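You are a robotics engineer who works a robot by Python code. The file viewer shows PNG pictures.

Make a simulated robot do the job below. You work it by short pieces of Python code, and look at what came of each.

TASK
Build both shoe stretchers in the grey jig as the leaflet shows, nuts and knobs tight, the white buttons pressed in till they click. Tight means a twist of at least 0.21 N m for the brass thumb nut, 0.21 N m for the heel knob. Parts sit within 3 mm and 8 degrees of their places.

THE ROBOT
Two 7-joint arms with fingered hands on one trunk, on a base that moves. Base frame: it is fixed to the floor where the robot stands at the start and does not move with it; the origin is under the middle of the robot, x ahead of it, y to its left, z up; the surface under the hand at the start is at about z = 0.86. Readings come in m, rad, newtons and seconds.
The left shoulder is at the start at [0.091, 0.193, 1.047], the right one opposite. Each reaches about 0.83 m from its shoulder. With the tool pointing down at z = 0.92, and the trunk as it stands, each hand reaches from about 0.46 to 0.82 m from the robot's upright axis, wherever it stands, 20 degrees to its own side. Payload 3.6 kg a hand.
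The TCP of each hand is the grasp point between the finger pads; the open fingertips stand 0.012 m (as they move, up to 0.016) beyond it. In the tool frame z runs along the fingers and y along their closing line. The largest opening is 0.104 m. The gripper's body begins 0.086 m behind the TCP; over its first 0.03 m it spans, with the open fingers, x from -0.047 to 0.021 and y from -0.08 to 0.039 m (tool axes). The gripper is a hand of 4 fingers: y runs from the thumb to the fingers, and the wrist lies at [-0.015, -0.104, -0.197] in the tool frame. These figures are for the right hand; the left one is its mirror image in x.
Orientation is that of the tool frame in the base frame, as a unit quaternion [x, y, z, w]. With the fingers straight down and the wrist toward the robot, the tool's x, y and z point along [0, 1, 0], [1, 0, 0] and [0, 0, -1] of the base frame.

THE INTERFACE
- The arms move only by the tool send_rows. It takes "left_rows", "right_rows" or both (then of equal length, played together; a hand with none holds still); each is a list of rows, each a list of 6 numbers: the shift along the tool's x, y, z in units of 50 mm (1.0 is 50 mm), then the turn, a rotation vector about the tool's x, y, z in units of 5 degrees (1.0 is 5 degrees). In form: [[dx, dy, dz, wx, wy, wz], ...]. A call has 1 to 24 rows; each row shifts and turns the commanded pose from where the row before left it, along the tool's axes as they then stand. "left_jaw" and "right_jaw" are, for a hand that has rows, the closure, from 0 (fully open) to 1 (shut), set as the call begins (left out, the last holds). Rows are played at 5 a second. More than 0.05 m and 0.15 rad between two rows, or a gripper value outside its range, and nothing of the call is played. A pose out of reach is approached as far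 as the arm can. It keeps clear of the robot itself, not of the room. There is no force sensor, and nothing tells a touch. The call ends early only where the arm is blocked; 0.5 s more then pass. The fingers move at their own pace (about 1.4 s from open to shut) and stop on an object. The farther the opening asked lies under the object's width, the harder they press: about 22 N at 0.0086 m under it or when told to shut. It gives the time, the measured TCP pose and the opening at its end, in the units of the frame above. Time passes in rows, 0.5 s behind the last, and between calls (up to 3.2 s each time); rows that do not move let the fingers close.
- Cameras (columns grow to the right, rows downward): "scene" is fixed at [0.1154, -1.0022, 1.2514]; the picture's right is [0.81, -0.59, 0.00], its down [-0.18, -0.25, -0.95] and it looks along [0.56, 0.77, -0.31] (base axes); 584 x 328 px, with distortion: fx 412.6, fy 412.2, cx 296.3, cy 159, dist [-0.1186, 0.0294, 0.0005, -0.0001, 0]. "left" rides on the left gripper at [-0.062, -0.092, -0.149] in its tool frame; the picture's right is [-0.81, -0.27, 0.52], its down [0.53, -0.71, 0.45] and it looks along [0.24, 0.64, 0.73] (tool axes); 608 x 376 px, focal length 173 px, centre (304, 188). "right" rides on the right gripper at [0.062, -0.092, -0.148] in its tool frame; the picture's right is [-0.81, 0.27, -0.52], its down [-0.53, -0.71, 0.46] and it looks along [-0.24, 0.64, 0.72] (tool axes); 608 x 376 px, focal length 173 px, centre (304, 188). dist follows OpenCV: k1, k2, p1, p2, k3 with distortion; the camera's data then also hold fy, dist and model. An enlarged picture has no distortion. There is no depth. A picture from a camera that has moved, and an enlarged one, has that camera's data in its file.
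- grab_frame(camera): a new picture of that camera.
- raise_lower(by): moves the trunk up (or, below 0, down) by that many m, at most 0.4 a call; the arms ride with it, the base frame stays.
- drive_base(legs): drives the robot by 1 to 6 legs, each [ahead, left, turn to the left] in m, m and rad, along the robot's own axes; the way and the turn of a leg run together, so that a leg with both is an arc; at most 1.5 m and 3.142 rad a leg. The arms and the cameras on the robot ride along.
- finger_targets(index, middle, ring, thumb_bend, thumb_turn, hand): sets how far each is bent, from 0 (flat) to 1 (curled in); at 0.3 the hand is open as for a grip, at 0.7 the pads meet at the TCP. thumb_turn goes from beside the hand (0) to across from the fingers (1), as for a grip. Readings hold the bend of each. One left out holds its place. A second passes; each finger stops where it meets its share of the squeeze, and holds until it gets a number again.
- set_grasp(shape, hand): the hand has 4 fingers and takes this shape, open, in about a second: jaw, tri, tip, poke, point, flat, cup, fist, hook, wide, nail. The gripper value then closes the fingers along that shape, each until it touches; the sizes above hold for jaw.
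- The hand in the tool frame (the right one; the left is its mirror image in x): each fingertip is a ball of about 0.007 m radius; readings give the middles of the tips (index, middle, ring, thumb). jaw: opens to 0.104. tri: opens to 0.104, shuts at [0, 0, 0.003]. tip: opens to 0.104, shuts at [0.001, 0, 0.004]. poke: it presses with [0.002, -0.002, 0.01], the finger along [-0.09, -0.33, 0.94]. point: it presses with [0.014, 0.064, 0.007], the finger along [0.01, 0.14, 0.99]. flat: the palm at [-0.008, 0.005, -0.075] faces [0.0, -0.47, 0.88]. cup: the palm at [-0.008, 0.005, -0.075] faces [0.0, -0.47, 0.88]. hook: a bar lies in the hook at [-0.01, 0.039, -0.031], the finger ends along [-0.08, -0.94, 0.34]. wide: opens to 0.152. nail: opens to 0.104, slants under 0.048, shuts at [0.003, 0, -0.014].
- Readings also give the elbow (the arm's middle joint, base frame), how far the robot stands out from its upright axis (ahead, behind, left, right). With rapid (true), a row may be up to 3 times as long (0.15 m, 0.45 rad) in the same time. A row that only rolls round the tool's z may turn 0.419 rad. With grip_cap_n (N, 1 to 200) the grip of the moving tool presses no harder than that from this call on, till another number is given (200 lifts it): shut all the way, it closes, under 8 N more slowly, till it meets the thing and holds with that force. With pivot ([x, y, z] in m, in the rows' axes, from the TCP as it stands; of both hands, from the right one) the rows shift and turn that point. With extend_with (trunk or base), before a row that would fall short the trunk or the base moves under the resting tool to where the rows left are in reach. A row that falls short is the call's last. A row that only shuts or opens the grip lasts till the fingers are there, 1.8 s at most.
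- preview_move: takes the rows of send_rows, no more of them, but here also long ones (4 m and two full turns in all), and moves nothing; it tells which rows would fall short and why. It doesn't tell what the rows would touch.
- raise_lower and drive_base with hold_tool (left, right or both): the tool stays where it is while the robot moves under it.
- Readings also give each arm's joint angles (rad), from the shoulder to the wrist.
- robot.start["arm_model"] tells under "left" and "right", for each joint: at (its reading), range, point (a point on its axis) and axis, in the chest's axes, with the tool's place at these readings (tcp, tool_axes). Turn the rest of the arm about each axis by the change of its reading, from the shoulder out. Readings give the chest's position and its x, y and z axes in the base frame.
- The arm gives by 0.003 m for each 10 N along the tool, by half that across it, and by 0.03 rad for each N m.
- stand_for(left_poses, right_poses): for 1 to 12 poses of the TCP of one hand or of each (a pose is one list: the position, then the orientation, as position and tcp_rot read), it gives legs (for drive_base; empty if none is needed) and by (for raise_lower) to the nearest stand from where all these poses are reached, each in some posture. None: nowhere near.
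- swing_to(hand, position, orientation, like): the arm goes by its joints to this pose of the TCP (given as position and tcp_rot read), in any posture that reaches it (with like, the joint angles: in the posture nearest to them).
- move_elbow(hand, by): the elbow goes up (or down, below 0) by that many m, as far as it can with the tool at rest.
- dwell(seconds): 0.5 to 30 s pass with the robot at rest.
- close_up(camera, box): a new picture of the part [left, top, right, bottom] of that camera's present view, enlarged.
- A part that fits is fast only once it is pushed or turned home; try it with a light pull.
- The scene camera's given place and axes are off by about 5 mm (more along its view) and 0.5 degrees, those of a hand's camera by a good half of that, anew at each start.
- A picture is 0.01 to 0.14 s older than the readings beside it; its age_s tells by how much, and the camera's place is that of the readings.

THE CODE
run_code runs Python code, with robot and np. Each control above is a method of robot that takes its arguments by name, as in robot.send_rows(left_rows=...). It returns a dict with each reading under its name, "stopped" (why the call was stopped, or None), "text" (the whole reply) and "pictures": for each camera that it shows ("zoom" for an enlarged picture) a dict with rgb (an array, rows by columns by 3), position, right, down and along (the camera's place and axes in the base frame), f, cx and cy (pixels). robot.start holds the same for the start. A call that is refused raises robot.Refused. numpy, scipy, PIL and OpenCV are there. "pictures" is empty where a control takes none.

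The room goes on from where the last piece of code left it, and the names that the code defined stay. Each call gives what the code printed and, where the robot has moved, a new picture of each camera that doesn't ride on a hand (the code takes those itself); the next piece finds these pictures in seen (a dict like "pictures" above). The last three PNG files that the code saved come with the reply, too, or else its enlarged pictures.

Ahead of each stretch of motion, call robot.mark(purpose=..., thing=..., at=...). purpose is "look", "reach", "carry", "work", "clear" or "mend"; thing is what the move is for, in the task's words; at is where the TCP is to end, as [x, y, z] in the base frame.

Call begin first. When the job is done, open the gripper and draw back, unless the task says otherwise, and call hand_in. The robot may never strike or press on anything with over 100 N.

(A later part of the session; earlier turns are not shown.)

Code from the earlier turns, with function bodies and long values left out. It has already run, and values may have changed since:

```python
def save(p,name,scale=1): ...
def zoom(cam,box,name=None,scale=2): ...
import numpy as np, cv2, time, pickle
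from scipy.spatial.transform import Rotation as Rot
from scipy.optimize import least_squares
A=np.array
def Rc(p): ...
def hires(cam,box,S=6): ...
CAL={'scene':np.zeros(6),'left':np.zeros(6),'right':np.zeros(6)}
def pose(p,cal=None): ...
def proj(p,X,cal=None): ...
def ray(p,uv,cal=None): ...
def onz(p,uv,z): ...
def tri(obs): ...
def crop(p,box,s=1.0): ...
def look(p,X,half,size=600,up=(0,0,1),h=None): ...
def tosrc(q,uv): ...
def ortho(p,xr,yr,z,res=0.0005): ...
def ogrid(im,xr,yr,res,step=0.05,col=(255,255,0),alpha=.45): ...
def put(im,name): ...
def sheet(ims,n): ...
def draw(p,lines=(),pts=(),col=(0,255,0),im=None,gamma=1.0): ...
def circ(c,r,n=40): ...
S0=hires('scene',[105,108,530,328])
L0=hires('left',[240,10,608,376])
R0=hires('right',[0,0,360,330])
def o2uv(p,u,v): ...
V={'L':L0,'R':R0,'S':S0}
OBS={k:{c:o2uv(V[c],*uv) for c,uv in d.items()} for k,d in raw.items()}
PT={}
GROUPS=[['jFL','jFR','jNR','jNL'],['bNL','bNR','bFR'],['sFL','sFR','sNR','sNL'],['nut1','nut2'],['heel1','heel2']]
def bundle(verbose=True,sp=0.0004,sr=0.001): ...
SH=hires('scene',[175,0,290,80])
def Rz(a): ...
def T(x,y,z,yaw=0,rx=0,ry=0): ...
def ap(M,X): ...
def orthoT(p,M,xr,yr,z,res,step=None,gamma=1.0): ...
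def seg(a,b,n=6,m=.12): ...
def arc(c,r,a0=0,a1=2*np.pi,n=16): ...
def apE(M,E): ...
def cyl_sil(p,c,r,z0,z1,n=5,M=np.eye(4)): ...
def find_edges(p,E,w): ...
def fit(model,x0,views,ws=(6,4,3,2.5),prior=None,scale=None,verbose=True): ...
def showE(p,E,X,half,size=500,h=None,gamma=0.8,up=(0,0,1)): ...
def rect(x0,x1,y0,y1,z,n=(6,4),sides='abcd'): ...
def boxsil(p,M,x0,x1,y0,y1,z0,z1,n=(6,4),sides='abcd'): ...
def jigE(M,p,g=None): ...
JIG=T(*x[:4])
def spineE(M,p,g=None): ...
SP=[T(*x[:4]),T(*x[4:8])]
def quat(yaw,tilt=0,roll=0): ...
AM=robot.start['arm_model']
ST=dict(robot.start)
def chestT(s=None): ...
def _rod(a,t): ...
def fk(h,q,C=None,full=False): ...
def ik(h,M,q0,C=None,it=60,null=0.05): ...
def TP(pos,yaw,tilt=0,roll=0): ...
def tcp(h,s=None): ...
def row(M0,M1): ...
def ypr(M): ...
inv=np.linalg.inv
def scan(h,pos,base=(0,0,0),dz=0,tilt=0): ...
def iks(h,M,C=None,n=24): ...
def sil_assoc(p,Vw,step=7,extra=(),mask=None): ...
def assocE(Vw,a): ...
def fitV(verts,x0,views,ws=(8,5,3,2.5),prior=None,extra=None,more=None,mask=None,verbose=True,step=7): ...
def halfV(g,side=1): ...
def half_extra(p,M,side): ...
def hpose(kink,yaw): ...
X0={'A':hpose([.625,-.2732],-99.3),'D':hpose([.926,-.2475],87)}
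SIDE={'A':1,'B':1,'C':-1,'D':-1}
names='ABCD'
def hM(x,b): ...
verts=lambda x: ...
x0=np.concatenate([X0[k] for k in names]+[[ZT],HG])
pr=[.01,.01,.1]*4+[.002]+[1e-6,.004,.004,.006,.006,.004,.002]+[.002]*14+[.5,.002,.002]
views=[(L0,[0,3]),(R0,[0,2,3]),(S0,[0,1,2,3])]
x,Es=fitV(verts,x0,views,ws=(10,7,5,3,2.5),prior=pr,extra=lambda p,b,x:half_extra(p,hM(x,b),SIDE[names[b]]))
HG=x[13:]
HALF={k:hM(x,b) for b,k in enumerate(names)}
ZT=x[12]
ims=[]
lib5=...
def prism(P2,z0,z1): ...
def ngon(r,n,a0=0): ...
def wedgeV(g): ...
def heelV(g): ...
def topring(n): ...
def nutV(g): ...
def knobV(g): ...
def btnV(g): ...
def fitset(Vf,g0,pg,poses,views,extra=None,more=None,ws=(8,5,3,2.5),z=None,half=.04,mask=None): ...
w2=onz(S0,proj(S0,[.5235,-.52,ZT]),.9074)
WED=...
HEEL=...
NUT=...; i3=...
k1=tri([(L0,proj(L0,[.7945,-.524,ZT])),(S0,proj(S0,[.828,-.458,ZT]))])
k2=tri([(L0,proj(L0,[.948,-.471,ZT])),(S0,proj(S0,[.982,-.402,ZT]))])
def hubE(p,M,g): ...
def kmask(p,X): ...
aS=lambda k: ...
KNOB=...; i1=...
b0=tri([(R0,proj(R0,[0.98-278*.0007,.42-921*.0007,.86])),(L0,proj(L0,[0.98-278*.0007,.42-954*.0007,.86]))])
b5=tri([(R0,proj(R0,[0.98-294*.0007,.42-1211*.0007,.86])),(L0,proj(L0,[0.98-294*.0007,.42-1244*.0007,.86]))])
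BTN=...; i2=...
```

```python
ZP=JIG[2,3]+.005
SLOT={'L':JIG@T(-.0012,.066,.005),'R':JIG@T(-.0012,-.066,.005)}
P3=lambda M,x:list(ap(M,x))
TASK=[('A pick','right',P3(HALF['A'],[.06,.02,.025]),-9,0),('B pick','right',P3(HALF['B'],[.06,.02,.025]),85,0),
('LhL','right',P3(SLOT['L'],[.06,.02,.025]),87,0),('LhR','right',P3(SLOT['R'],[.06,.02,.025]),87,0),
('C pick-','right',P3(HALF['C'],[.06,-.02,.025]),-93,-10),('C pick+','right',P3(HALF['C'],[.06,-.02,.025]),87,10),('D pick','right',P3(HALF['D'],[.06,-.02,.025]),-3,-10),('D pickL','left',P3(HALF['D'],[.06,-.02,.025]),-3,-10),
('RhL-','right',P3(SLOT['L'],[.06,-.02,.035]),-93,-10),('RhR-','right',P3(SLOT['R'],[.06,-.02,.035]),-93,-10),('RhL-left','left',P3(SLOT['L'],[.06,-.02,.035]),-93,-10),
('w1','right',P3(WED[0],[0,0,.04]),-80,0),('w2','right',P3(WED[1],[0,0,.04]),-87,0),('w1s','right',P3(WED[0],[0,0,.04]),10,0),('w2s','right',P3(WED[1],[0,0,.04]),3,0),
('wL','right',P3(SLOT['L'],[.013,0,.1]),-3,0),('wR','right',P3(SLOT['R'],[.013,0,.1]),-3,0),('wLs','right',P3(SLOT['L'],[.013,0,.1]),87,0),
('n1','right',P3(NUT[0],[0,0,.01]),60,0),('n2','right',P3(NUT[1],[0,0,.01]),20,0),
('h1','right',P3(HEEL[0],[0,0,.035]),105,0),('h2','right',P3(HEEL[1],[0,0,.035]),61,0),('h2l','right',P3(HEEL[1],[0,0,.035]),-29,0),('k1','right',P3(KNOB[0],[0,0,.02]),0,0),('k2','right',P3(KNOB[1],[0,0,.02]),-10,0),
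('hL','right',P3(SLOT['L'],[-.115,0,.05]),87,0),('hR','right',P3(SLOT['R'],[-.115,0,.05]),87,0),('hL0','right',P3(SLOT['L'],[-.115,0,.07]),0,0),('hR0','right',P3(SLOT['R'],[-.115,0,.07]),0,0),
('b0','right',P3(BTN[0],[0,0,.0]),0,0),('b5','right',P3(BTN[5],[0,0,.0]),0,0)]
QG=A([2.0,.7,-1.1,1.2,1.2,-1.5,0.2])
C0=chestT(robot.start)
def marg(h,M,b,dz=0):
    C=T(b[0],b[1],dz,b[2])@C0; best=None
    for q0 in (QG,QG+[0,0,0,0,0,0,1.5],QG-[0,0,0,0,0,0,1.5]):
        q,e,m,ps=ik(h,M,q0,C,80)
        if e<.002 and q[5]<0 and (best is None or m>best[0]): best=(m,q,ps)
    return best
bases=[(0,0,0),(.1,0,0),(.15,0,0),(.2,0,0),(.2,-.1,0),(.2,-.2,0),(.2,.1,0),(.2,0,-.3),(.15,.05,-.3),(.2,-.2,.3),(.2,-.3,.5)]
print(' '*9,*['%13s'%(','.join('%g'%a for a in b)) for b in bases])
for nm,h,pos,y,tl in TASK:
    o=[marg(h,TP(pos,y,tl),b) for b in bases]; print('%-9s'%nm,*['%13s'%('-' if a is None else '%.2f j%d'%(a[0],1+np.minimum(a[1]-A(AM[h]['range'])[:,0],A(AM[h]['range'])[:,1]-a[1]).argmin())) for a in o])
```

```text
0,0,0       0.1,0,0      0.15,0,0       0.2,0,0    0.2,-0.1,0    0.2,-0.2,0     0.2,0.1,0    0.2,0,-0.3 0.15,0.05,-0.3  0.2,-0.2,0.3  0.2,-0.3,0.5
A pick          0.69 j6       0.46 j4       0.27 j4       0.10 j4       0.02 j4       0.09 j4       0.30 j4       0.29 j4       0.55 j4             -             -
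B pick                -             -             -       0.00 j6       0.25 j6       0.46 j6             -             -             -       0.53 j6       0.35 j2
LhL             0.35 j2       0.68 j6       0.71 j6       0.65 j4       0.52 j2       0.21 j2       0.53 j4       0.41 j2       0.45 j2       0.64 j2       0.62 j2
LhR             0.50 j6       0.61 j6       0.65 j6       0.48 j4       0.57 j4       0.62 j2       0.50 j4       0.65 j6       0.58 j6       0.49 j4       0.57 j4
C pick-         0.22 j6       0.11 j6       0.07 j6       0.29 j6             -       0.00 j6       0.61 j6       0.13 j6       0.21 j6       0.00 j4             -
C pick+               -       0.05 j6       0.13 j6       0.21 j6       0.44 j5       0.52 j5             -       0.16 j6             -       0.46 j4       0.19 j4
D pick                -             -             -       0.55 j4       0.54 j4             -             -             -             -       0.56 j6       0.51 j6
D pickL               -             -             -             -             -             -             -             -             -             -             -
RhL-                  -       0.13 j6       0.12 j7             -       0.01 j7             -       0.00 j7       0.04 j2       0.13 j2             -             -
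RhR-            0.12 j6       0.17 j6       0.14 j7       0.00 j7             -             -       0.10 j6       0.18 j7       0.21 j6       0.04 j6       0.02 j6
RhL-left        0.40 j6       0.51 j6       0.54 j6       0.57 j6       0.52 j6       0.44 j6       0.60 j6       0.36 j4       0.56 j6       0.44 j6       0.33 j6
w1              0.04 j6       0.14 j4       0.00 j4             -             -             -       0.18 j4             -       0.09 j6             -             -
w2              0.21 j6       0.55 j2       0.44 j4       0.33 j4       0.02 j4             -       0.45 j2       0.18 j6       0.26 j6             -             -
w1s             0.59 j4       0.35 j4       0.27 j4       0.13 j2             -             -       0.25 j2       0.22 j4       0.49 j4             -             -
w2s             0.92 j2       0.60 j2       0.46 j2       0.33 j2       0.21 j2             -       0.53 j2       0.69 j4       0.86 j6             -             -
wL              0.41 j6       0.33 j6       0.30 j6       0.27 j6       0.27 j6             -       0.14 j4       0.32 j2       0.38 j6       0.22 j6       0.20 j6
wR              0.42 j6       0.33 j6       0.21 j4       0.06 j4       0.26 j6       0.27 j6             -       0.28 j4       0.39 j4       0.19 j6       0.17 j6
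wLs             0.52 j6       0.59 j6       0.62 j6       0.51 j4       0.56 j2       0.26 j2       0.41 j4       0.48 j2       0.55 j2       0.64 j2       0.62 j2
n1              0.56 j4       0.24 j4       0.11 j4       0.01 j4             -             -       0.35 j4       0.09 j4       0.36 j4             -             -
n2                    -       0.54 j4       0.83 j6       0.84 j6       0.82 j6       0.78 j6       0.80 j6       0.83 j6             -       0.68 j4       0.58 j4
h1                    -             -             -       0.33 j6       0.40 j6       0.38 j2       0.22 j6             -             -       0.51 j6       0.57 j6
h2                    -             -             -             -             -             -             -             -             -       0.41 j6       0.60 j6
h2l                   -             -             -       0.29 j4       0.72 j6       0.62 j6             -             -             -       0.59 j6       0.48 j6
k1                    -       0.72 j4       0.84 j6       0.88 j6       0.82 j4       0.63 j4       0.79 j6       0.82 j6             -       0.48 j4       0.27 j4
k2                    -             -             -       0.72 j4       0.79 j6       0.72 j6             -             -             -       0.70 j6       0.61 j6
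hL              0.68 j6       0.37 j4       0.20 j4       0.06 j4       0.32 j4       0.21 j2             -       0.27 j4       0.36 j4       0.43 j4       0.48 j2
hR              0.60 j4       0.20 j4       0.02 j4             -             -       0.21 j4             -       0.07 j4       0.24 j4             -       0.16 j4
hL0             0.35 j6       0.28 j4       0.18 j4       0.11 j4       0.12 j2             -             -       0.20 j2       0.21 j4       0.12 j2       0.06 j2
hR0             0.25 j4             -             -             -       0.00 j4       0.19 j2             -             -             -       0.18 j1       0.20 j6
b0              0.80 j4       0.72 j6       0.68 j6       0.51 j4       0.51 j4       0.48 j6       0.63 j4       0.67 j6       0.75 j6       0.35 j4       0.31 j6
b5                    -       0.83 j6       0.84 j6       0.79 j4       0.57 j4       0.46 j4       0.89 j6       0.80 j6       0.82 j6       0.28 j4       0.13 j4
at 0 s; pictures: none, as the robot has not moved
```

```python
TASK+=[('spA','left',P3(SP[0],[.01,0,0]),-93,0),('spB','left',P3(SP[1],[.01,0,0]),-93,0),('spR','left',P3(SLOT['R'],[.01,0,0]),-93,0)]
t=time.time()
for dz in (.12,):
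  bases=[(0,0,0),(.1,0,0),(.1,-.1,0),(.12,-.15,0),(.15,-.1,0),(.18,-.05,0),(.2,-.1,0),(.1,-.15,.15),(.15,-.15,.15),(.15,-.25,.3),(.2,-.2,.3)]
  print(' '*9,*['%14s'%(','.join('%g'%a for a in b)) for b in bases])
  for nm,h,pos,y,tl in TASK:
    o=[marg(h,TP(pos,y,tl),b,dz) for b in bases]; print('%-9s'%nm,*['%14s'%('-' if a is None else '%.2f j%d'%(a[0],1+np.minimum(a[1]-A(AM[h]['range'])[:,0],A(AM[h]['range'])[:,1]-a[1]).argmin())) for a in o])
print(time.time()-t)
```

```text
0,0,0        0.1,0,0     0.1,-0.1,0   0.12,-0.15,0    0.15,-0.1,0   0.18,-0.05,0     0.2,-0.1,0 0.1,-0.15,0.15 0.15,-0.15,0.15 0.15,-0.25,0.3   0.2,-0.2,0.3
A pick           0.89 j6        0.50 j4        0.44 j4        0.37 j4        0.24 j4        0.15 j4        0.06 j4        0.33 j4        0.15 j4        0.14 j4              -
B pick                 -              -        0.28 j6        0.43 j6        0.37 j6        0.29 j6        0.46 j6        0.44 j6        0.60 j6        0.56 j5        0.56 j5
LhL              0.34 j2        0.70 j2        0.41 j2        0.28 j2        0.49 j2        0.68 j2        0.55 j2        0.49 j2        0.56 j2        0.46 j2        0.65 j2
LhR              0.66 j6        0.79 j6        0.80 j2        0.70 j2        0.79 j4        0.60 j4        0.58 j4        0.88 j6        0.73 j4        0.81 j4        0.50 j4
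C pick-          0.40 j6        0.35 j6        0.24 j6        0.20 j6        0.22 j6        0.29 j6        0.21 j6        0.20 j6        0.18 j6        0.11 j6        0.02 j4
C pick+                -        0.15 j6        0.43 j6        0.55 j6        0.49 j6        0.44 j6        0.46 j5        0.57 j6        0.39 j5        0.47 j5        0.49 j5
D pick                 -              -              -              -              -              -        0.50 j4              -              -              -        0.75 j6
D pickL                -              -              -              -              -              -              -              -              -              -              -
RhL-                   -        0.21 j7              -              -        0.05 j2              -              -              -        0.07 j7              -              -
RhR-             0.22 j6        0.21 j7        0.17 j7        0.11 j7              -              -              -        0.07 j7              -              -        0.10 j7
RhL-left         0.55 j2        0.65 j6        0.61 j6        0.60 j6        0.65 j6        0.63 j4        0.53 j4        0.56 j6        0.60 j6        0.51 j6        0.59 j6
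w1               0.28 j6        0.15 j4        0.00 j4              -              -              -              -              -              -              -              -
w2               0.47 j6        0.59 j4        0.32 j4        0.16 j4        0.17 j4        0.23 j4        0.04 j4        0.16 j4        0.02 j4              -              -
w1s              0.60 j4        0.37 j4        0.06 j4              -              -        0.08 j4              -              -              -              -              -
w2s              0.94 j2        0.65 j2        0.46 j4        0.25 j4        0.37 j4        0.38 j2        0.29 j2        0.29 j4        0.20 j4              -              -
wL               0.49 j6        0.39 j6        0.33 j2        0.17 j2        0.31 j2        0.33 j6        0.27 j2        0.37 j2        0.33 j6        0.21 j2        0.28 j6
wR               0.52 j6        0.28 j4        0.39 j6        0.37 j6        0.31 j4        0.10 j4        0.17 j4        0.34 j6        0.30 j6        0.29 j6        0.25 j4
wLs              0.62 j2        0.77 j6        0.54 j2        0.41 j2        0.59 j2        0.59 j4        0.61 j2        0.61 j2        0.65 j2        0.55 j2        0.67 j4
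n1               0.62 j4        0.30 j4        0.09 j4              -              -              -              -              -              -              -              -
n2                     -        0.36 j4        0.73 j4        0.88 j2        1.03 j6        1.05 j6        1.03 j4        1.02 j4        1.04 j6        0.98 j6        0.74 j4
h1                     -              -              -              -              -        0.46 j6        0.53 j6              -        0.44 j4        0.53 j4        0.67 j6
h2                     -              -              -              -              -              -              -              -              -              -        0.41 j4
h2l                    -              -              -              -              -        0.37 j4        0.90 j4              -        0.80 j4        0.80 j6        0.83 j6
k1                     -        0.65 j4        1.06 j6        1.03 j6        1.08 j6        1.09 j4        0.86 j4        1.09 j6        0.88 j4        0.64 j4        0.52 j4
k2                     -              -              -              -        0.40 j4        0.65 j4        1.00 j4              -        0.88 j4        0.92 j6        0.94 j6
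hL               0.73 j4        0.34 j4        0.58 j4        0.44 j2        0.42 j4        0.20 j4        0.29 j4        0.59 j4        0.46 j4        0.47 j2        0.41 j4
hR               0.57 j4        0.17 j4        0.26 j4        0.29 j4        0.09 j4              -              -        0.23 j4        0.07 j4        0.22 j4              -
hL0              0.39 j6        0.22 j4        0.22 j2        0.05 j2        0.13 j2        0.19 j2        0.02 j2        0.22 j2        0.13 j2        0.03 j2        0.04 j2
hR0              0.19 j4              -        0.11 j4        0.22 j4        0.01 j4              -              -        0.16 j4        0.07 j4        0.25 j6        0.13 j4
b0               0.74 j4        0.91 j6        0.81 j6        0.74 j6        0.74 j6        0.62 j4        0.54 j4        0.75 j6        0.66 j4        0.57 j6        0.39 j4
b5                     -        1.08 j6        1.01 j6        0.89 j4        0.82 j4        0.78 j4        0.61 j4        0.87 j4        0.65 j4        0.48 j4        0.32 j4
spA              0.52 j6        0.67 j6        0.55 j6        0.51 j6        0.65 j6        0.62 j4        0.64 j4        0.44 j6        0.50 j6        0.31 j6        0.45 j6
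spB              0.41 j6        0.56 j6        0.42 j6        0.36 j6        0.51 j6        0.64 j6        0.61 j6        0.30 j6        0.37 j6              -        0.31 j6
spR              0.55 j2        0.77 j2        0.79 j4        0.68 j4        0.57 j4        0.50 j4        0.37 j4        0.76 j6        0.68 j4        0.67 j6        0.60 j4
66.07371520996094
at 0 s; pictures: none, as the robot has not moved
```

```python
lib6=r'''
CMD={h:tcp(h) for h in ('left','right')}
LOG=[]
def upd(o,quiet=False):
    for k,v in o.items():
        if k not in ('pictures',): ST[k]=v
    LOG.append({k:v for k,v in o.items() if k!='pictures'})
    if o.get('stopped'): print('STOPPED:',o['stopped'])
    return o
def rep(h):
    M=tcp(h); E=M[:3,3]-CMD[h][:3,3]; r=Rot.from_matrix(M[:3,:3]@CMD[h][:3,:3].T).as_rotvec()
    print('t=%.1f'%ST['time'],h,M[:3,3],'ypr',ypr(M).round(2),'err mm',(E*1000).round(1),'mrad',(r*1000).round(0),'w',ST[h+'_width'],'q',A(ST[h+'_joint angles']).round(2))
def interp(M0,M1,t):
    M=np.eye(4); M[:3,3]=M0[:3,3]*(1-t)+M1[:3,3]*t
    M[:3,:3]=M0[:3,:3]@Rot.from_rotvec(t*Rot.from_matrix(M0[:3,:3].T@M1[:3,:3]).as_rotvec()).as_matrix(); return M
def cost(M0,M1,v,w): return max(np.linalg.norm(M1[:3,3]-M0[:3,3])/v,Rot.from_matrix(M0[:3,:3].T@M1[:3,:3]).magnitude()/w)
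def plan(M0,way,v=.04,w=.135,blend=.03,ease=(2,2),n=None):
    W=[M0]+list(way); D=[W[0]]
    for i in range(1,len(W)):
        if i<len(W)-1:
            l0=np.linalg.norm(W[i][:3,3]-W[i-1][:3,3]); l1=np.linalg.norm(W[i+1][:3,3]-W[i][:3,3])
            b=blend[i-1] if hasattr(blend,'__len__') else blend
            a=interp(W[i],W[i-1],min(.5,b/max(l0,1e-6))); c=interp(W[i],W[i+1],min(.5,b/max(l1,1e-6))); s=D[-1]
            D+=[interp(s,a,t) for t in np.linspace(0,1,21)[1:]]
            D+=[interp(interp(a,W[i],t),interp(W[i],c,t),t) for t in np.linspace(0,1,13)[1:]]
        else:
            s=D[-1]; D+=[interp(s,W[i],t) for t in np.linspace(0,1,21)[1:]]
    S=np.concatenate([[0],np.cumsum([cost(a,b,v,w)+1e-9 for a,b in zip(D,D[1:])])])
    def prof(n):
        k=np.arange(n); return np.minimum(1,np.minimum((k+1)/(ease[0]+1),(n-k)/(ease[1]+1)))
    if n is None:
        n=1
        while prof(n).sum()<S[-1]: n+=1
    u=np.cumsum(prof(n)); u=u/u[-1]*S[-1]; out=[]
    for s in u:
        i=min(len(S)-2,max(0,np.searchsorted(S,s)-1)); out.append(interp(D[i],D[i+1],(s-S[i])/(S[i+1]-S[i])))
    return out
def torows(M0,Ms):
    Ms=[M0]+list(Ms); return [[float(a) for a in row(a,b)] for a,b in zip(Ms,Ms[1:])]
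def pv(h,Ms,M0=None):
    rows=torows(CMD[h] if M0 is None else M0,Ms)
    o=robot.preview_move(**{h+'_rows':rows[:24]}); return o['text'].split('\n')[0]
def play(paths,jaw={},check=True,**kw):
    """paths: hand -> list of poses"""
    n=max(len(p) for p in paths.values()); paths={h:list(p)+[p[-1]]*(n-len(p)) for h,p in paths.items()}
    nc=int(np.ceil(n/24)); cuts=np.linspace(0,n,nc+1).round().astype(int)
    for a,b in zip(cuts,cuts[1:]):
        args={h+'_rows':torows(CMD[h],p[a:b]) for h,p in paths.items()}
        if check:
            t=robot.preview_move(**args)['text']
            if 'every row is in reach' not in t: raise RuntimeError(t)
        for h,c in jaw.items(): args[h+'_jaw']=float(c)
        o=upd(robot.send_rows(**args,**kw))
        for h,p in paths.items(): CMD[h]=p[b-1].copy()
        if o.get('stopped'):
            print(o['text']); raise RuntimeError('stopped')
    for h in paths: rep(h)
    return o
def go(h,way,jaw=None,check=True,cap=None,**kw):
    if isinstance(way,np.ndarray): way=[way]
    return play({h:plan(CMD[h],way,**kw)},{} if jaw is None else {h:jaw},check,**({} if cap is None else {'grip_cap_n':cap}))
def grip(h,c,cap=None,n=1): return play({h:[CMD[h]]*n},{h:c},False,**({} if cap is None else {'grip_cap_n':cap}))
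def sh(M,dx=0,dy=0,dz=0): M=M.copy(); M[:3,3]+=[dx,dy,dz]; return M
def mark(purpose,thing,at): robot.mark(purpose=purpose,thing=thing,at=[float(a) for a in (at[:3,3] if np.ndim(at)==2 else at)])
def tips(h): return ap(tcp(h),ST[h+'_fingertips'])
def resync(*hs):
    for h in hs or ('left','right'): CMD[h]=tcp(h)
def camnow(cam):
    p=robot.grab_frame(camera=cam)['pictures'][cam]; p=dict(p); p['cam']=cam; return p
def shot(cam,X,pad=.01,S=6):
    """sharp picture of the world points X"""
    p=camnow(cam); X=np.atleast_2d(A(X,float)); X=np.concatenate([X+d for d in np.r_[np.eye(3),-np.eye(3)]*pad]); uv=proj(p,X)
    if cam=='scene':
        c=A([p['cx'],p['cy']]); n=(uv-c)/p['f']; r2=(n**2).sum(1)[:,None]; uv=c+p['f']*n*(1-.1186*r2+.0294*r2**2)
    H,W=p['rgb'].shape[:2]; b=[max(0,uv[:,0].min()),max(0,uv[:,1].min()),min(W,uv[:,0].max()),min(H,uv[:,1].max())]
    q=hires(cam,b,S); q['t']=ST['time']
    if cam!='scene': q['tcp']=tcp(cam)
    return q
def wclos(w): return float(np.clip(1-w/.104,0,1))
'''
open('lib6.py','w').write(lib6); exec(lib6)
G=TP(ap(SP[0],[.01,0,0]),-93.2)
mark('reach','spine of the stretcher',G)
o=upd(robot.raise_lower(by=0.12,hold_tool='both')); print(o['text'])
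o=upd(robot.set_grasp(shape='tri',hand='left')); print(o['text'])
```

```text
time: 2.4
left_position: [0.5827, 0.0113, 1.1476]
left_tcp_rot: [0.706, 0.708, -0.001, 0.0]
left_width: 0.1035
left_shape: jaw
left_bend: [0.3, 0.3, 0.3, 0.3, 0.97]
left_fingertips: [[-0.006, 0.0586, 0.0029], [0.0114, 0.0584, 0.0039], [0.0278, 0.0601, 0.0], [-0.0003, -0.0595, 0.0014]]
left_joint angles: [2.087, 0.243, -0.967, 1.518, 0.902, -1.888, 0.974]
left_elbow: [0.3804, 0.2486, 1.1802]
right_position: [0.419, -0.4023, 1.1821]
right_tcp_rot: [0.707, 0.707, -0.001, 0.0]
right_width: 0.1037
right_shape: jaw
right_bend: [0.3, 0.3, 0.3, 0.3, 0.97]
right_fingertips: [[0.007, 0.0582, 0.0035], [-0.0119, 0.0594, 0.0038], [-0.0275, 0.0596, 0.0], [-0.0001, -0.0595, 0.0023]]
right_joint angles: [0.784, 1.751, 0.335, 1.901, 1.719, -1.484, 0.386]
right_elbow: [0.0783, -0.4989, 1.2298]
trunk travel left (down, up): [-0.395, 0.141]
robot x, y, heading: [0.0021, 0.0003, 0.002]
stands out: [0.658, 0.26, 0.318, 0.565]
chest position: [0.0543, 0.0002, 1.17]
chest axes: [[0.8764, 0.0, -0.4816], [0.0, 1.0, 0.0], [0.4816, 0.0, 0.8764]]
time: 3.3
left_position: [0.582, 0.012, 1.1481]
left_tcp_rot: [0.707, 0.707, -0.001, 0.0]
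left_width: 0.1019
left_shape: tri
left_bend: [0.31, 0.3, 0.92, 0.3, 0.97]
left_fingertips: [[-0.0089, 0.0577, 0.0031], [0.0088, 0.0593, 0.0044], [0.0251, -0.0075, -0.0502], [-0.0003, -0.0595, 0.0014]]
left_joint angles: [2.089, 0.243, -0.967, 1.518, 0.902, -1.89, 0.974]
left_elbow: [0.3804, 0.2486, 1.1802]
right_position: [0.4189, -0.4023, 1.1827]
right_tcp_rot: [0.707, 0.707, -0.001, 0.0]
right_width: 0.1037
right_shape: jaw
right_bend: [0.3, 0.3, 0.3, 0.3, 0.97]
right_fingertips: [[0.007, 0.0582, 0.0035], [-0.0119, 0.0594, 0.0038], [-0.0275, 0.0596, 0.0], [-0.0001, -0.0595, 0.0023]]
right_joint angles: [0.784, 1.751, 0.335, 1.901, 1.719, -1.484, 0.386]
right_elbow: [0.0783, -0.4989, 1.2298]
trunk travel left (down, up): [-0.395, 0.141]
robot x, y, heading: [0.0021, 0.0003, 0.002]
stands out: [0.658, 0.26, 0.318, 0.565]
chest position: [0.0543, 0.0002, 1.17]
chest axes: [[0.8764, 0.0, -0.4815], [0.0, 1.0, 0.0], [0.4815, 0.0, 0.8764]]
at 3 s; pictures: scene
```

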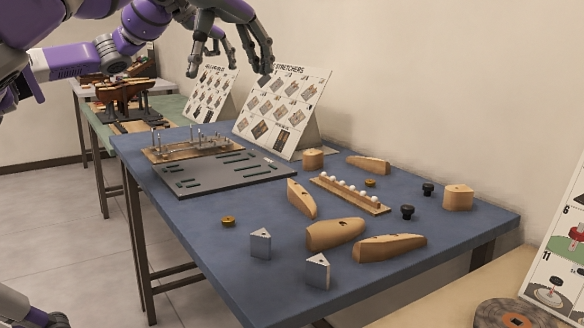

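```python
resync()
CMD['left']=TP([.5821,.0116,1.1477],0); CMD['right']=TP([.4189,-.4023,1.1825],0)
G=TP(ap(SP[0],[.011,0,.003]),np.degrees(np.arctan2(SP[0][1,0],SP[0][0,0]))-90)
mark('reach','first spine',G)
go('left',[sh(G,dz=.12),sh(G,dz=.045)],jaw=wclos(.068),blend=.06)
print(ST['left_fingertips'])
L1=shot('left',np.concatenate([ap(JIG,[[-.165,-.13,0],[-.165,.13,0],[.165,-.13,0],[0,0,0]]),ap(SP[1],[[-.15,.04,0],[0,.04,0]]),tips('left')]))
put(crop(L1,[0,0,L1['rgb'].shape[1],L1['rgb'].shape[0]],.5),'a.png')
S1=shot('scene',tips('left'),.05); put(draw(crop(S1,[0,0,S1['rgb'].shape[1],S1['rgb'].shape[0]],2),pts=tips('left'),gamma=.7),'b.png')
```

```text
t=6.9 left [0.606  0.1957 0.9336] ypr [-93.21  -0.11  -0.12] err mm [-1.6  0.3 -0.5] mrad [2. 2. 0.] w 0.0681 q [ 1.73  0.52 -0.84  0.88  1.62 -1.66 -1.34]
[[-0.009, 0.0406, 0.0037], [0.0088, 0.0406, 0.0043], [0.025, -0.0075, -0.0551], [-0.0001, -0.0422, 0.0028]]
at 7 s; pictures: scene, a.png, b.png
```

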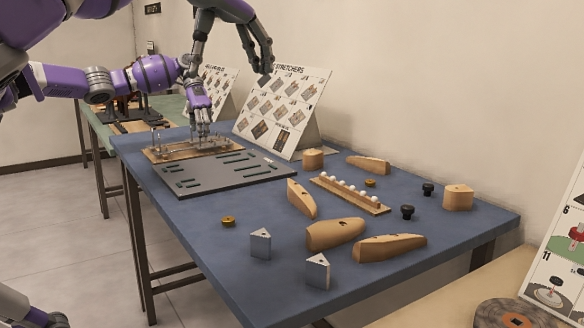

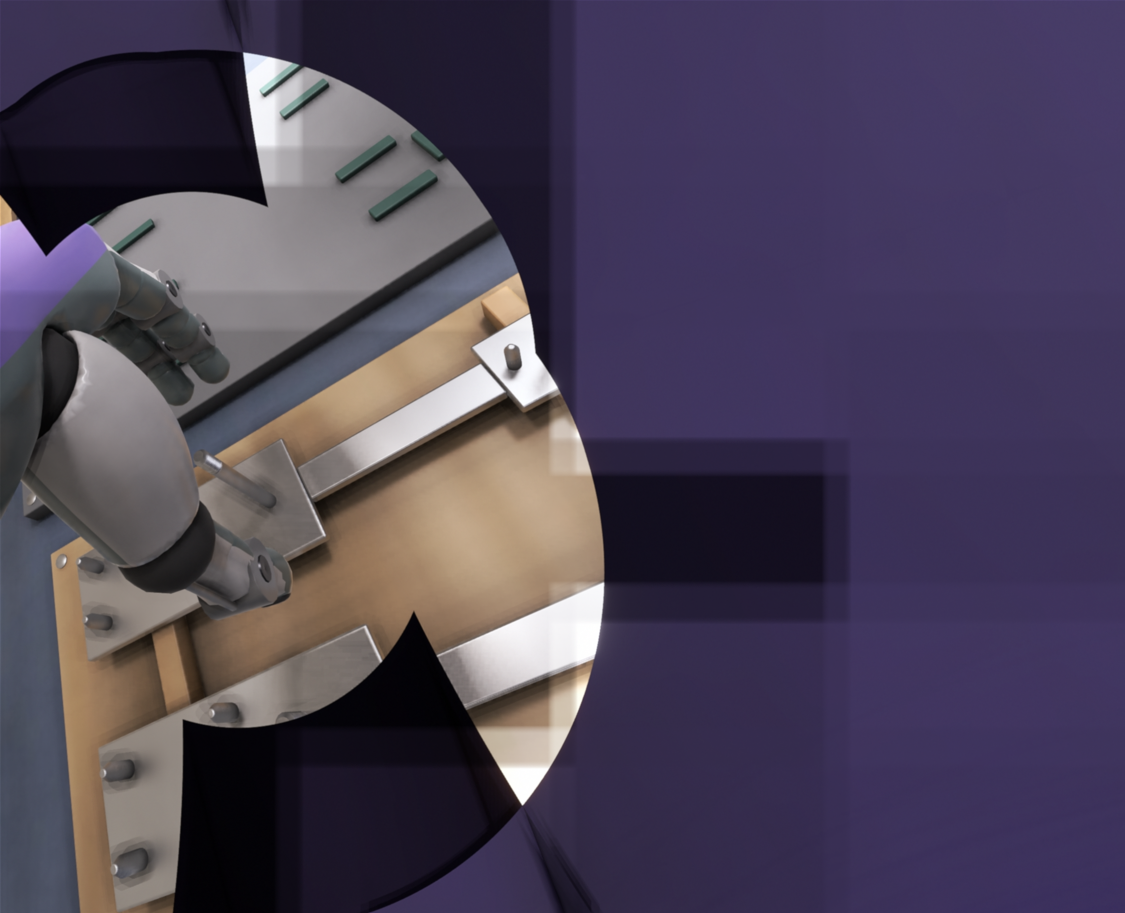

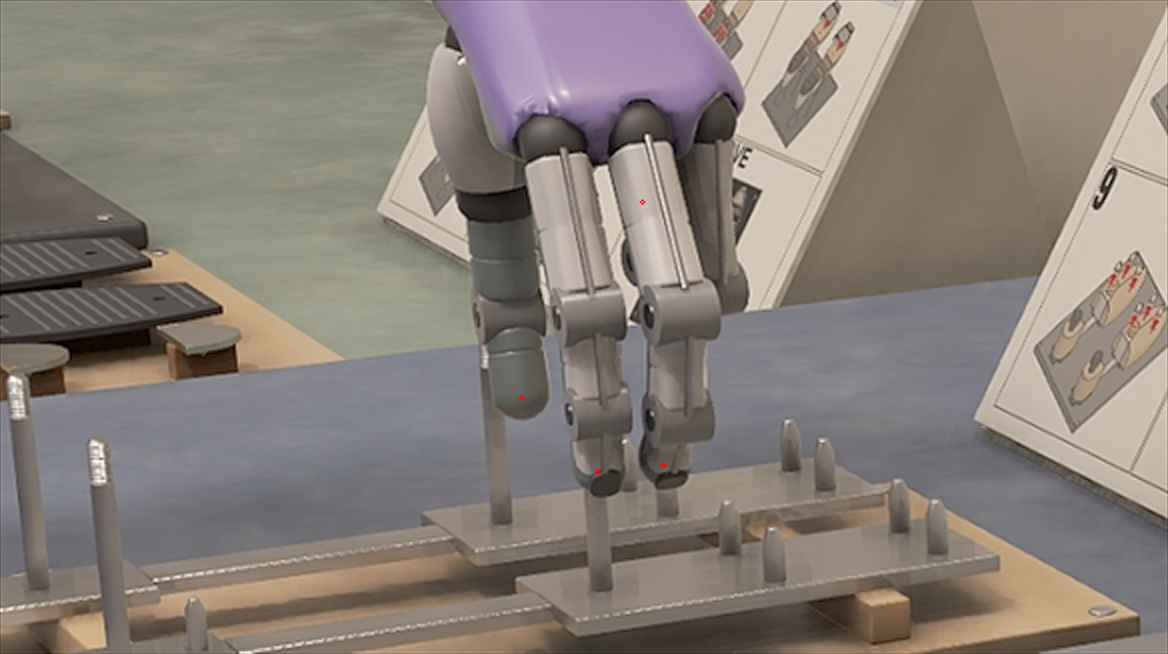

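```python
lib7=r'''
def D6(x,c=(0,0,0)):
    M=np.eye(4); M[:3,:3]=Rot.from_rotvec(x[3:6]).as_matrix(); M[:3,3]=A(x[:3])+A(c)-M[:3,:3]@A(c,float); return M
def full(p,s=1.0): return crop(p,[0,0,p['rgb'].shape[1],p['rgb'].shape[0]],s)
def overlay(p,E,s=.5,gamma=.8,box=None):
    q=crop(p,box,s) if box else full(p,s); im=(255*(q['rgb']/255.)**gamma).astype(np.uint8)
    for u in proj(q,E[:,:3])-.5:
        if abs(u).max()<5000: cv2.circle(im,tuple(int(a) for a in np.round(u*16)),16,(0,255,0),-1,cv2.LINE_AA,4)
    return im
def gradmap(p,sig):
    im=(255*(p['rgb']/255.)**.7).astype(np.float32); im=cv2.GaussianBlur(im,(0,0),1.0)
    gx=cv2.Sobel(im,-1,1,0)/8; gy=cv2.Sobel(im,-1,0,1)/8
    J=[(gx*gx).sum(2),(gx*gy).sum(2),(gy*gy).sum(2)]; tr=J[0]+J[2]; w=1/(tr+30)
    return [cv2.GaussianBlur(j*w,(0,0),sig) for j in J]
def coarse(p,E,rng=40,sig=1.5):
    """best 2D shift of the projected model"""
    J=gradmap(p,sig); uv=proj(p,E[:,:3]); t=proj(p,E[:,:3]+1e-4*E[:,3:])-uv; t/=np.linalg.norm(t,axis=1)[:,None]+1e-12; n=np.c_[-t[:,1],t[:,0]]
    H,W=J[0].shape; sc=np.zeros((2*rng+1,2*rng+1))
    for (u,v),(a,b) in zip(uv.astype(int),n):
        if rng<u<W-rng-1 and rng<v<H-rng-1:
            s=np.s_[v-rng:v+rng+1,u-rng:u+rng+1]; sc+=(a*a-.5)*J[0][s]+2*a*b*J[1][s]+(b*b-.5)*J[2][s]
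    k=np.unravel_index(sc.argmax(),sc.shape); return A([k[1]-rng,k[0]-rng]),sc.max()
def align(p,Ef,ws=(10,7,5,3,2.5),rng=40,prior=(.004,.006)):
    """camera pose correction dT of one picture from static edges"""
    p['dT']=np.zeros(6); E=Ef(p)
    if rng:
        d,_=coarse(p,E,rng); P,R=pose(p); p['dT'][3:]=R@A([d[1],-d[0],0])/p['f']/(1+(np.linalg.norm(proj(p,E[:,:3].mean(0))-[p['cx'],p['cy']])/p['f'])**2*.5)
    for w in ws:
        q,n,ok=find_edges(p,E,w)
        def f(x):
            p['dT']=x; return np.r_[((proj(p,E[:,:3])-q)*n).sum(1)[ok]/.5,x[:3]/prior[0],x[3:]/prior[1]]
        s=least_squares(f,p['dT'].copy(),loss='cauchy',f_scale=max(1.5,w/2),x_scale=.001); p['dT']=s.x
    r=((proj(p,E[:,:3])-q)*n).sum(1); good=ok&(abs(r)<1.5)
    print('align',p['cam'],p['dT']*1000,'inl',good.sum(),'/',ok.sum(),'med',np.median(abs(r[good])).round(2))
    return E
EOBS=[]; OBJ={}
def addE(vname,oname,E,w=2.5,wt=1.0):
    p=V[vname]; q,n,ok=find_edges(p,E,w); r=((proj(p,E[:,:3])-q)*n).sum(1); ok&=abs(r)<2
    if ok.sum()>5: EOBS.append((vname,oname,ap(inv(OBJ[oname]),E[ok,:3]),q[ok],n[ok],wt*min(1,np.sqrt(40/ok.sum()))))
from scipy.sparse import lil_matrix
EXTRA=[]
def bundle2(sp=0.0004,sr=0.0012,verbose=True):
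    keys=[k for k in OBS if len(OBS[k])>=2]; cams=['scene','left','right']; vs=[c for c in V if V[c]['cam']!='scene']; on=list(OBJ)
    o0=A([[*OBJ[k][:3,3],np.arctan2(OBJ[k][1,0],OBJ[k][0,0])] for k in on])
    x0=np.concatenate([CAL[c] for c in cams]+[V[c].get('dT',np.zeros(6)) for c in vs]+[PT[k] for k in keys]+[o0.ravel()])
    n0=18+6*len(vs); n1=n0+3*len(keys)
    def unpack(x):
        for i,c in enumerate(cams): CAL[c]=x[6*i:6*i+6].copy()
        for i,c in enumerate(vs): V[c]['dT']=x[18+6*i:24+6*i].copy()
        for i,k in enumerate(keys): PT[k]=x[n0+3*i:n0+3+3*i].copy()
        for i,k in enumerate(on):
            a=x[n1+4*i:n1+4*i+4]; c,s=np.cos(a[3]),np.sin(a[3]); OBJ[k]=A([[c,-s,0,a[0]],[s,c,0,a[1]],[0,0,1,a[2]],[0,0,0,1]])
    def f(x):
        unpack(x); r=[]; PR={c:pose(V[c]) for c in V}
        def pj(c,X):
            P,R=PR[c]; p=V[c]; a=(X-P)@R; return a[:,:2]/a[:,2:]*p['f']+[p['cx'],p['cy']]
        for c in V:
            ks=[k for k in keys if c in OBS[k]]
            if ks: r.append(((pj(c,A([PT[k] for k in ks]))-A([OBS[k][c] for k in ks]))/0.5).ravel())
        for v,o,X,q,n,wt in EOBS: r.append(((pj(v,ap(OBJ[o],X))-q)*n).sum(1)/.6*wt)
        r.append(CAL['scene']/A([.004,.004,.008,.007,.007,.007]))
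        for c in cams[1:]: r.append(CAL[c]/A([.0025,.0025,.004,.004,.004,.004]))
        for c in vs: r.append(V[c]['dT']/A([sp]*3+[sr]*3)/V[c].get('loose',1))
        for g in GROUPS:
            z=A([PT[k][2] for k in g]); r.append((z-z.mean())/0.0001)
        for e in EXTRA: r.append(np.atleast_1d(e()))
        return np.concatenate(r)
    s=least_squares(f,x0,x_scale=0.001,loss='soft_l1',f_scale=2.5,max_nfev=15); unpack(s.x)
    sd=np.sqrt(np.diag(np.linalg.pinv(s.jac.T@s.jac)))
    if verbose:
        print('cost',round(s.cost,1),len(s.fun)-len(s.x))
        for i,c in enumerate(cams): print(c,(CAL[c]*1000).round(2),'sd',(sd[6*i:6*i+6]*1000).round(1))
        print({c:(V[c]['dT']*1000).round(1).tolist() for c in vs})
        print('jig',OBJ['jig'][:3,3],np.degrees(s.x[n1+3]).round(2),'sd',(sd[n1:n1+4]*1000).round(2))
def yawof(M): return np.degrees(np.arctan2(M[1,0],M[0,0]))
'''
open('lib7.py','w').write(lib7); exec(lib7)
OBJ.update(jig=JIG,sp0=SP[0],sp1=SP[1],**{'h'+k:HALF[k] for k in HALF})
def halfE(M,p,side):
    Vw=ap(M,halfV(HG,side)); return assocE(Vw,sil_assoc(p,Vw,7,half_extra(p,M,side)))
for v in 'LRS':
    addE(v,'jig',jigE(JIG,V[v])); addE(v,'sp0',spineE(SP[0],V[v])); addE(v,'sp1',spineE(SP[1],V[v]))
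    for k in {'L':'AD','R':'ACD','S':'ABCD'}[v]: addE(v,'h'+k,halfE(HALF[k],V[v],SIDE[k]))
Ef=lambda p:np.concatenate([jigE(JIG,p),spineE(SP[0],p),spineE(SP[1],p)])
E=align(L1,Ef)
put(overlay(L1,E,.8,box=[0,50,1250,1830]),'a.png')
```

```text
align left [-0.433  -1.9918  2.269   0.9901  1.9447  1.7189] inl 146 / 188 med 0.38
at 7 s; pictures: a.png
```

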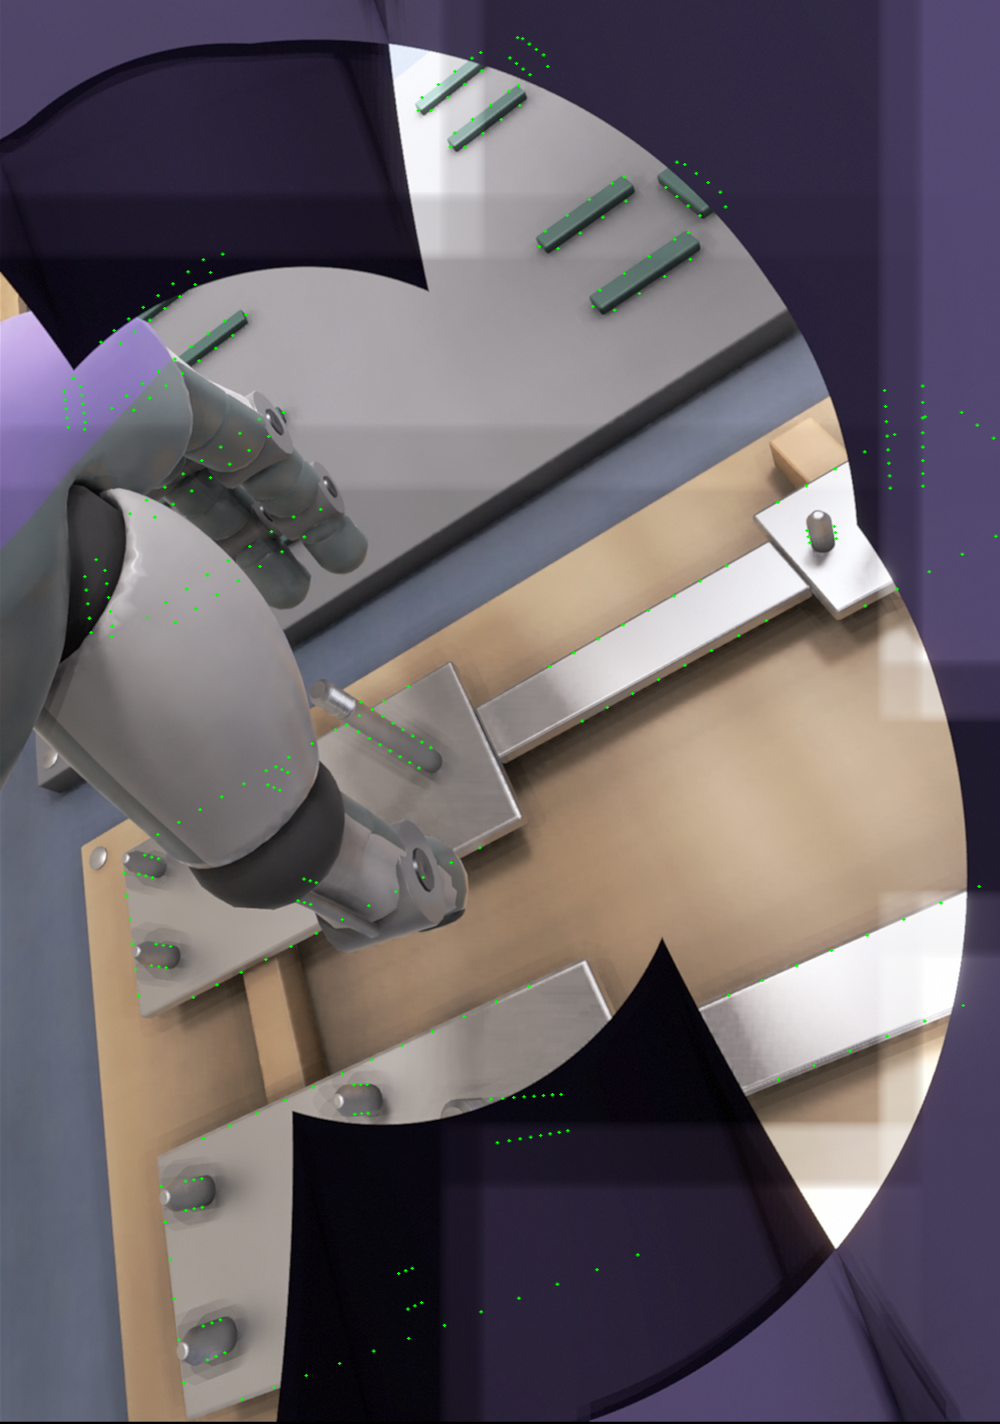

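```python
V['L1']=L1
addE('L1','jig',jigE(JIG,L1)); addE('L1','sp0',spineE(SP[0],L1)); addE('L1','sp1',spineE(SP[1],L1))
t=time.time(); bundle2(); print(time.time()-t)
def ballE(p,c,r=.007,n=24):
    P,_=pose(p); a=A(c)-P; D=np.linalg.norm(a); a/=D; u=np.cross(a,[0,0,1]); u/=np.linalg.norm(u); v=np.cross(a,u); t=np.arange(n)*2*np.pi/n
    rr=r*np.sqrt(1-(r/D)**2); return np.c_[A(c)-a*r*r/D+rr*(np.cos(t)[:,None]*u+np.sin(t)[:,None]*v),-np.sin(t)[:,None]*u+np.cos(t)[:,None]*v]
def tipview(p,Ts,half=.02,size=370,X=None):
    return showE(p,np.concatenate([ballE(p,c) for c in Ts]),Ts[0] if X is None else X,half,size,gamma=.55)
def tipsof(h,s,p=None):
    X=ap(tcp(h,s),s[h+'_fingertips'])
    if p is not None and 'dT' in p: X=ap(D6(p['dT'],p['position']),X)
    return X
s0=robot.start
tl=tipsof('left',ST,L1); tr0=tipsof('right',s0,R0); tl0=tipsof('left',s0,L0)
put(sheet([tipview(L1,tl[:2]),tipview(L1,tl[3:]),tipview(S1,tl[:2]),tipview(S1,tl[3:]),tipview(R0,tr0[:3]),tipview(R0,tr0[3:]),tipview(SH,tr0[[1,0,2]]),tipview(SH,tr0[3:])],4),'a.png')
```

```text
cost 324.1 2730
scene [ 0.58 -0.78  4.65 -1.77  2.81 -5.85] sd [2.4 2.  0.9 0.4 1.9 0.7]
left [-1.76  3.22 -1.04  2.01  1.87  1.17] sd [1.2 1.  1.6 1.3 1.3 1.6]
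right [ 2.46 -0.5   5.82  1.91 -0.91  2.39] sd [1.3 1.1 1.8 1.5 1.5 1.8]
{'L': [-0.1, 0.1, -0.7, 0.6, 0.9, -0.4], 'R': [0.1, -0.1, -0.0, 0.2, -0.1, -0.0], 'L1': [0.0, -0.0, 0.7, -0.9, 0.7, 0.2]}
jig [ 0.5868 -0.0083  0.8726] -3.36 sd [0.45 0.44 2.08 2.02]
2.6124610900878906
at 7 s; pictures: a.png
```

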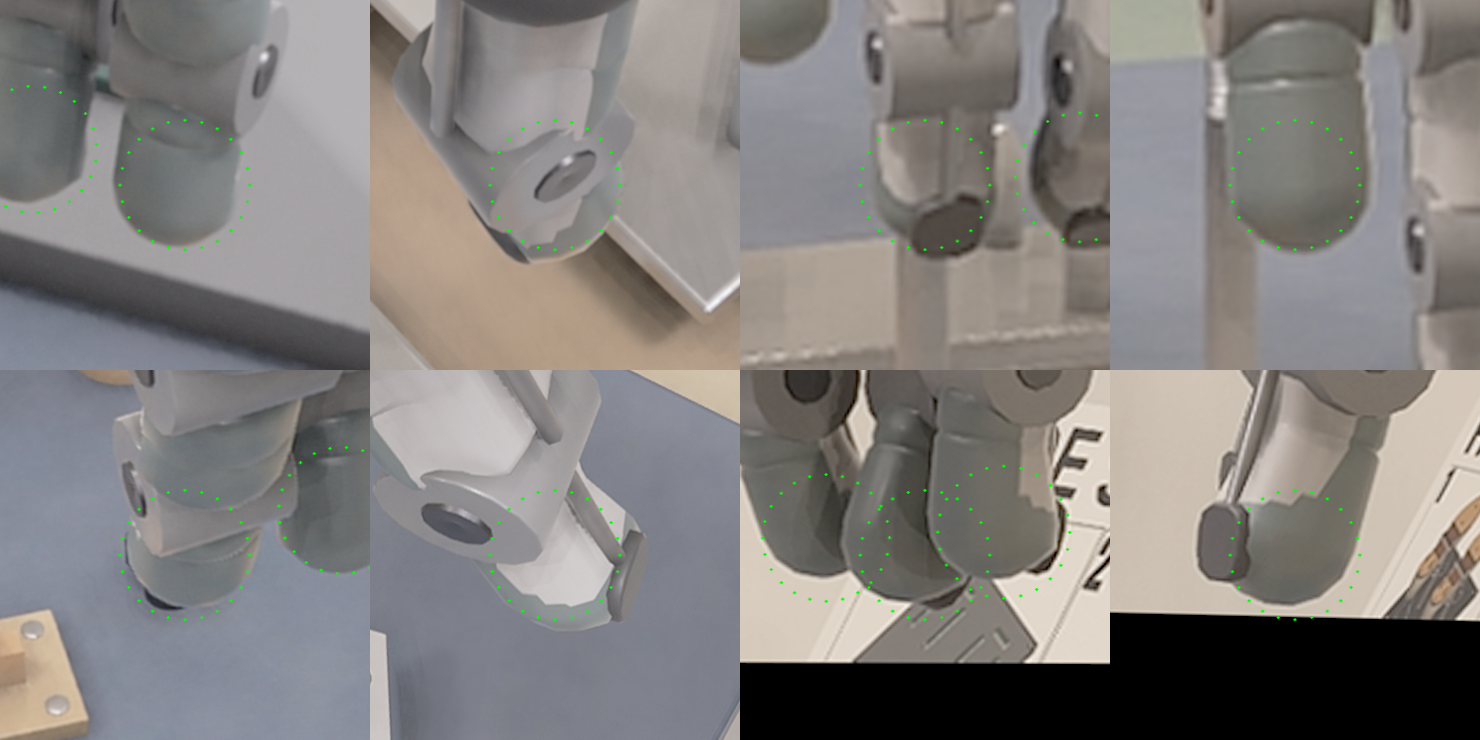

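```python
def addtip(p,h,s,k,pv_,duv,half=.02,size=370,sig=.0007):
    X=tipsof(h,s,pv_)[k]; q=look(p,X,half,size); uv=tosrc(q,(size/2+duv[0],size/2+duv[1])); s=dict(s); sc=p['f']/np.linalg.norm(pose(p)[0]-X)
    X0=ap(tcp(h,s),s[h+'_fingertips'])[k]
    EXTRA.append(lambda:(proj(p,ap(D6(pv_['dT'],pv_['position']),X0))-uv)/sc/sig)
addtip(L1,'left',ST,0,L1,(-9,-1)); addtip(L1,'left',ST,3,L1,(-6,6),sig=.001); addtip(S1,'left',ST,0,L1,(10,2)); addtip(S1,'left',ST,3,L1,(1,0))
addtip(R0,'right',s0,0,R0,(7,-10)); addtip(R0,'right',s0,3,R0,(11,7),sig=.001); addtip(SH,'right',s0,1,R0,(-17,-15)); addtip(SH,'right',s0,3,R0,(-3,-18))
REF0={k:v.copy() for k,v in OBJ.items()}
bundle2(); print([e().round(1) for e in EXTRA])
for k in OBJ: print(k,((OBJ[k][:3,3]-REF0[k][:3,3])*1000).round(1),OBJ[k][:3,3],yawof(OBJ[k]).round(2))
print(ap(inv(OBJ['sp0']),tipsof('left',ST,L1))*1000)
```

```text
cost 331.9 2746
scene [ 2.54  0.03  5.23 -1.6   1.27 -6.28] sd [1.2 0.6 0.5 0.3 1.  0.5]
left [-1.27  2.92 -0.74  1.51  1.19  0.21] sd [0.3 0.4 0.4 1.  1.  1.2]
right [ 2.45 -0.25  7.4   2.73 -2.1   1.44] sd [0.5 0.4 0.5 1.2 1.3 1.3]
{'L': [-0.1, 0.2, -1.2, 0.7, 1.1, -0.1], 'R': [-0.1, -0.1, 0.5, -0.1, -0.4, -0.1], 'L1': [0.2, -0.0, 0.4, -0.6, 0.7, 0.5]}
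jig [ 0.587  -0.0085  0.8719] -3.27 sd [0.33 0.34 0.45 1.16]
[array([ 0.6, -0.7]), array([-0.9, -0.6]), array([-1.4, -0.8]), array([ 0.3, -0.6]), array([-1.4,  0. ]), array([ 0.7, -0.8]), array([1.4, 0.5]), array([-1.,  1.])]
jig [ 0.2 -0.2 -0.7] [ 0.587  -0.0085  0.8719] -3.27
sp0 [-0.2 -0.1 -0.7] [0.5973 0.1964 0.8843] -3.24
sp1 [-0.3 -0.1 -0.7] [0.6019 0.2764 0.8843] -3.23
hA [ 0.5 -0.1 -0.8] [ 0.6326 -0.2353  0.8598] -99.04
hB [ 1.1 -0.1 -0.9] [ 0.5704 -0.5809  0.8603] -5.29
hC [ 0.9 -0.2 -0.8] [ 0.5296 -0.4539  0.86  ] -3.37
hD [ 0.6  0.4 -0.7] [ 0.9253 -0.285   0.8598] 86.58
[[ -0.1254 -40.916   45.9215]
 [ 17.6729 -40.8977  45.2736]
 [ 33.9855   7.1428 104.6909]
 [  8.6954  41.8915  46.903 ]]
at 7 s; pictures: none, as the robot has not moved
```

```python
G=sh(CMD['left'],*(OBJ['sp0'][:3,:3]@[.0032,-.0005,-.0477]))
mark('reach','first spine',G)
go('left',G,v=.02,ease=(1,2))
print(ap(inv(OBJ['sp0']),tips('left'))*1000)
grip('left',1.0)
print(ap(inv(OBJ['sp0']),tips('left'))*1000,ST['left_bend'])
Gl=sh(G,dz=.02)
mark('carry','first spine',ap(OBJ['jig'],[.011,-.066,.01]))
go('left',Gl,v=.01,ease=(1,1))
S=shot('scene',ap(OBJ['sp0'],[[-.14,0,0],[.125,0,0],[0,0,.08]]),.02)
put(overlay(S,spineE(sh(OBJ['sp0'],dz=.02),S),2),'a.png')
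```

```text
t=8.0 left [0.6103 0.1942 0.8849] ypr [-93.21  -0.11  -0.12] err mm [-0.4 -0.6 -1.5] mrad [2. 2. 0.] w 0.0681 q [ 1.67  0.48 -0.84  0.81  1.59 -1.6  -1.42]
[[  4.1161 -42.0915  -3.2029]
 [ 21.9148 -42.0809  -3.8395]
 [ 38.2115   5.9123  55.6204]
 [ 12.9742  40.7113  -2.1604]]
t=9.5 left [0.6104 0.1945 0.885 ] ypr [-93.21  -0.11  -0.12] err mm [-0.3 -0.3 -1.4] mrad [2. 2. 0.] w 0.0415 q [ 1.67  0.48 -0.84  0.81  1.59 -1.6  -1.42]
[[  4.4913 -27.9858  -3.2767]
 [ 22.4909 -27.3763  -3.3125]
 [ 38.4013   5.2115  58.8183]
 [ 12.8646  28.7154  -1.5839]] [0.54, 0.54, 0.97, 0.53, 1.0]
t=10.8 left [0.6103 0.1952 0.9077] ypr [-93.21  -0.     0.  ] err mm [-0.4  0.4  1.3] mrad [0. 0. 0.] w 0.0385 q [ 1.7   0.49 -0.83  0.83  1.59 -1.63 -1.39]
at 11 s; pictures: scene, a.png
```

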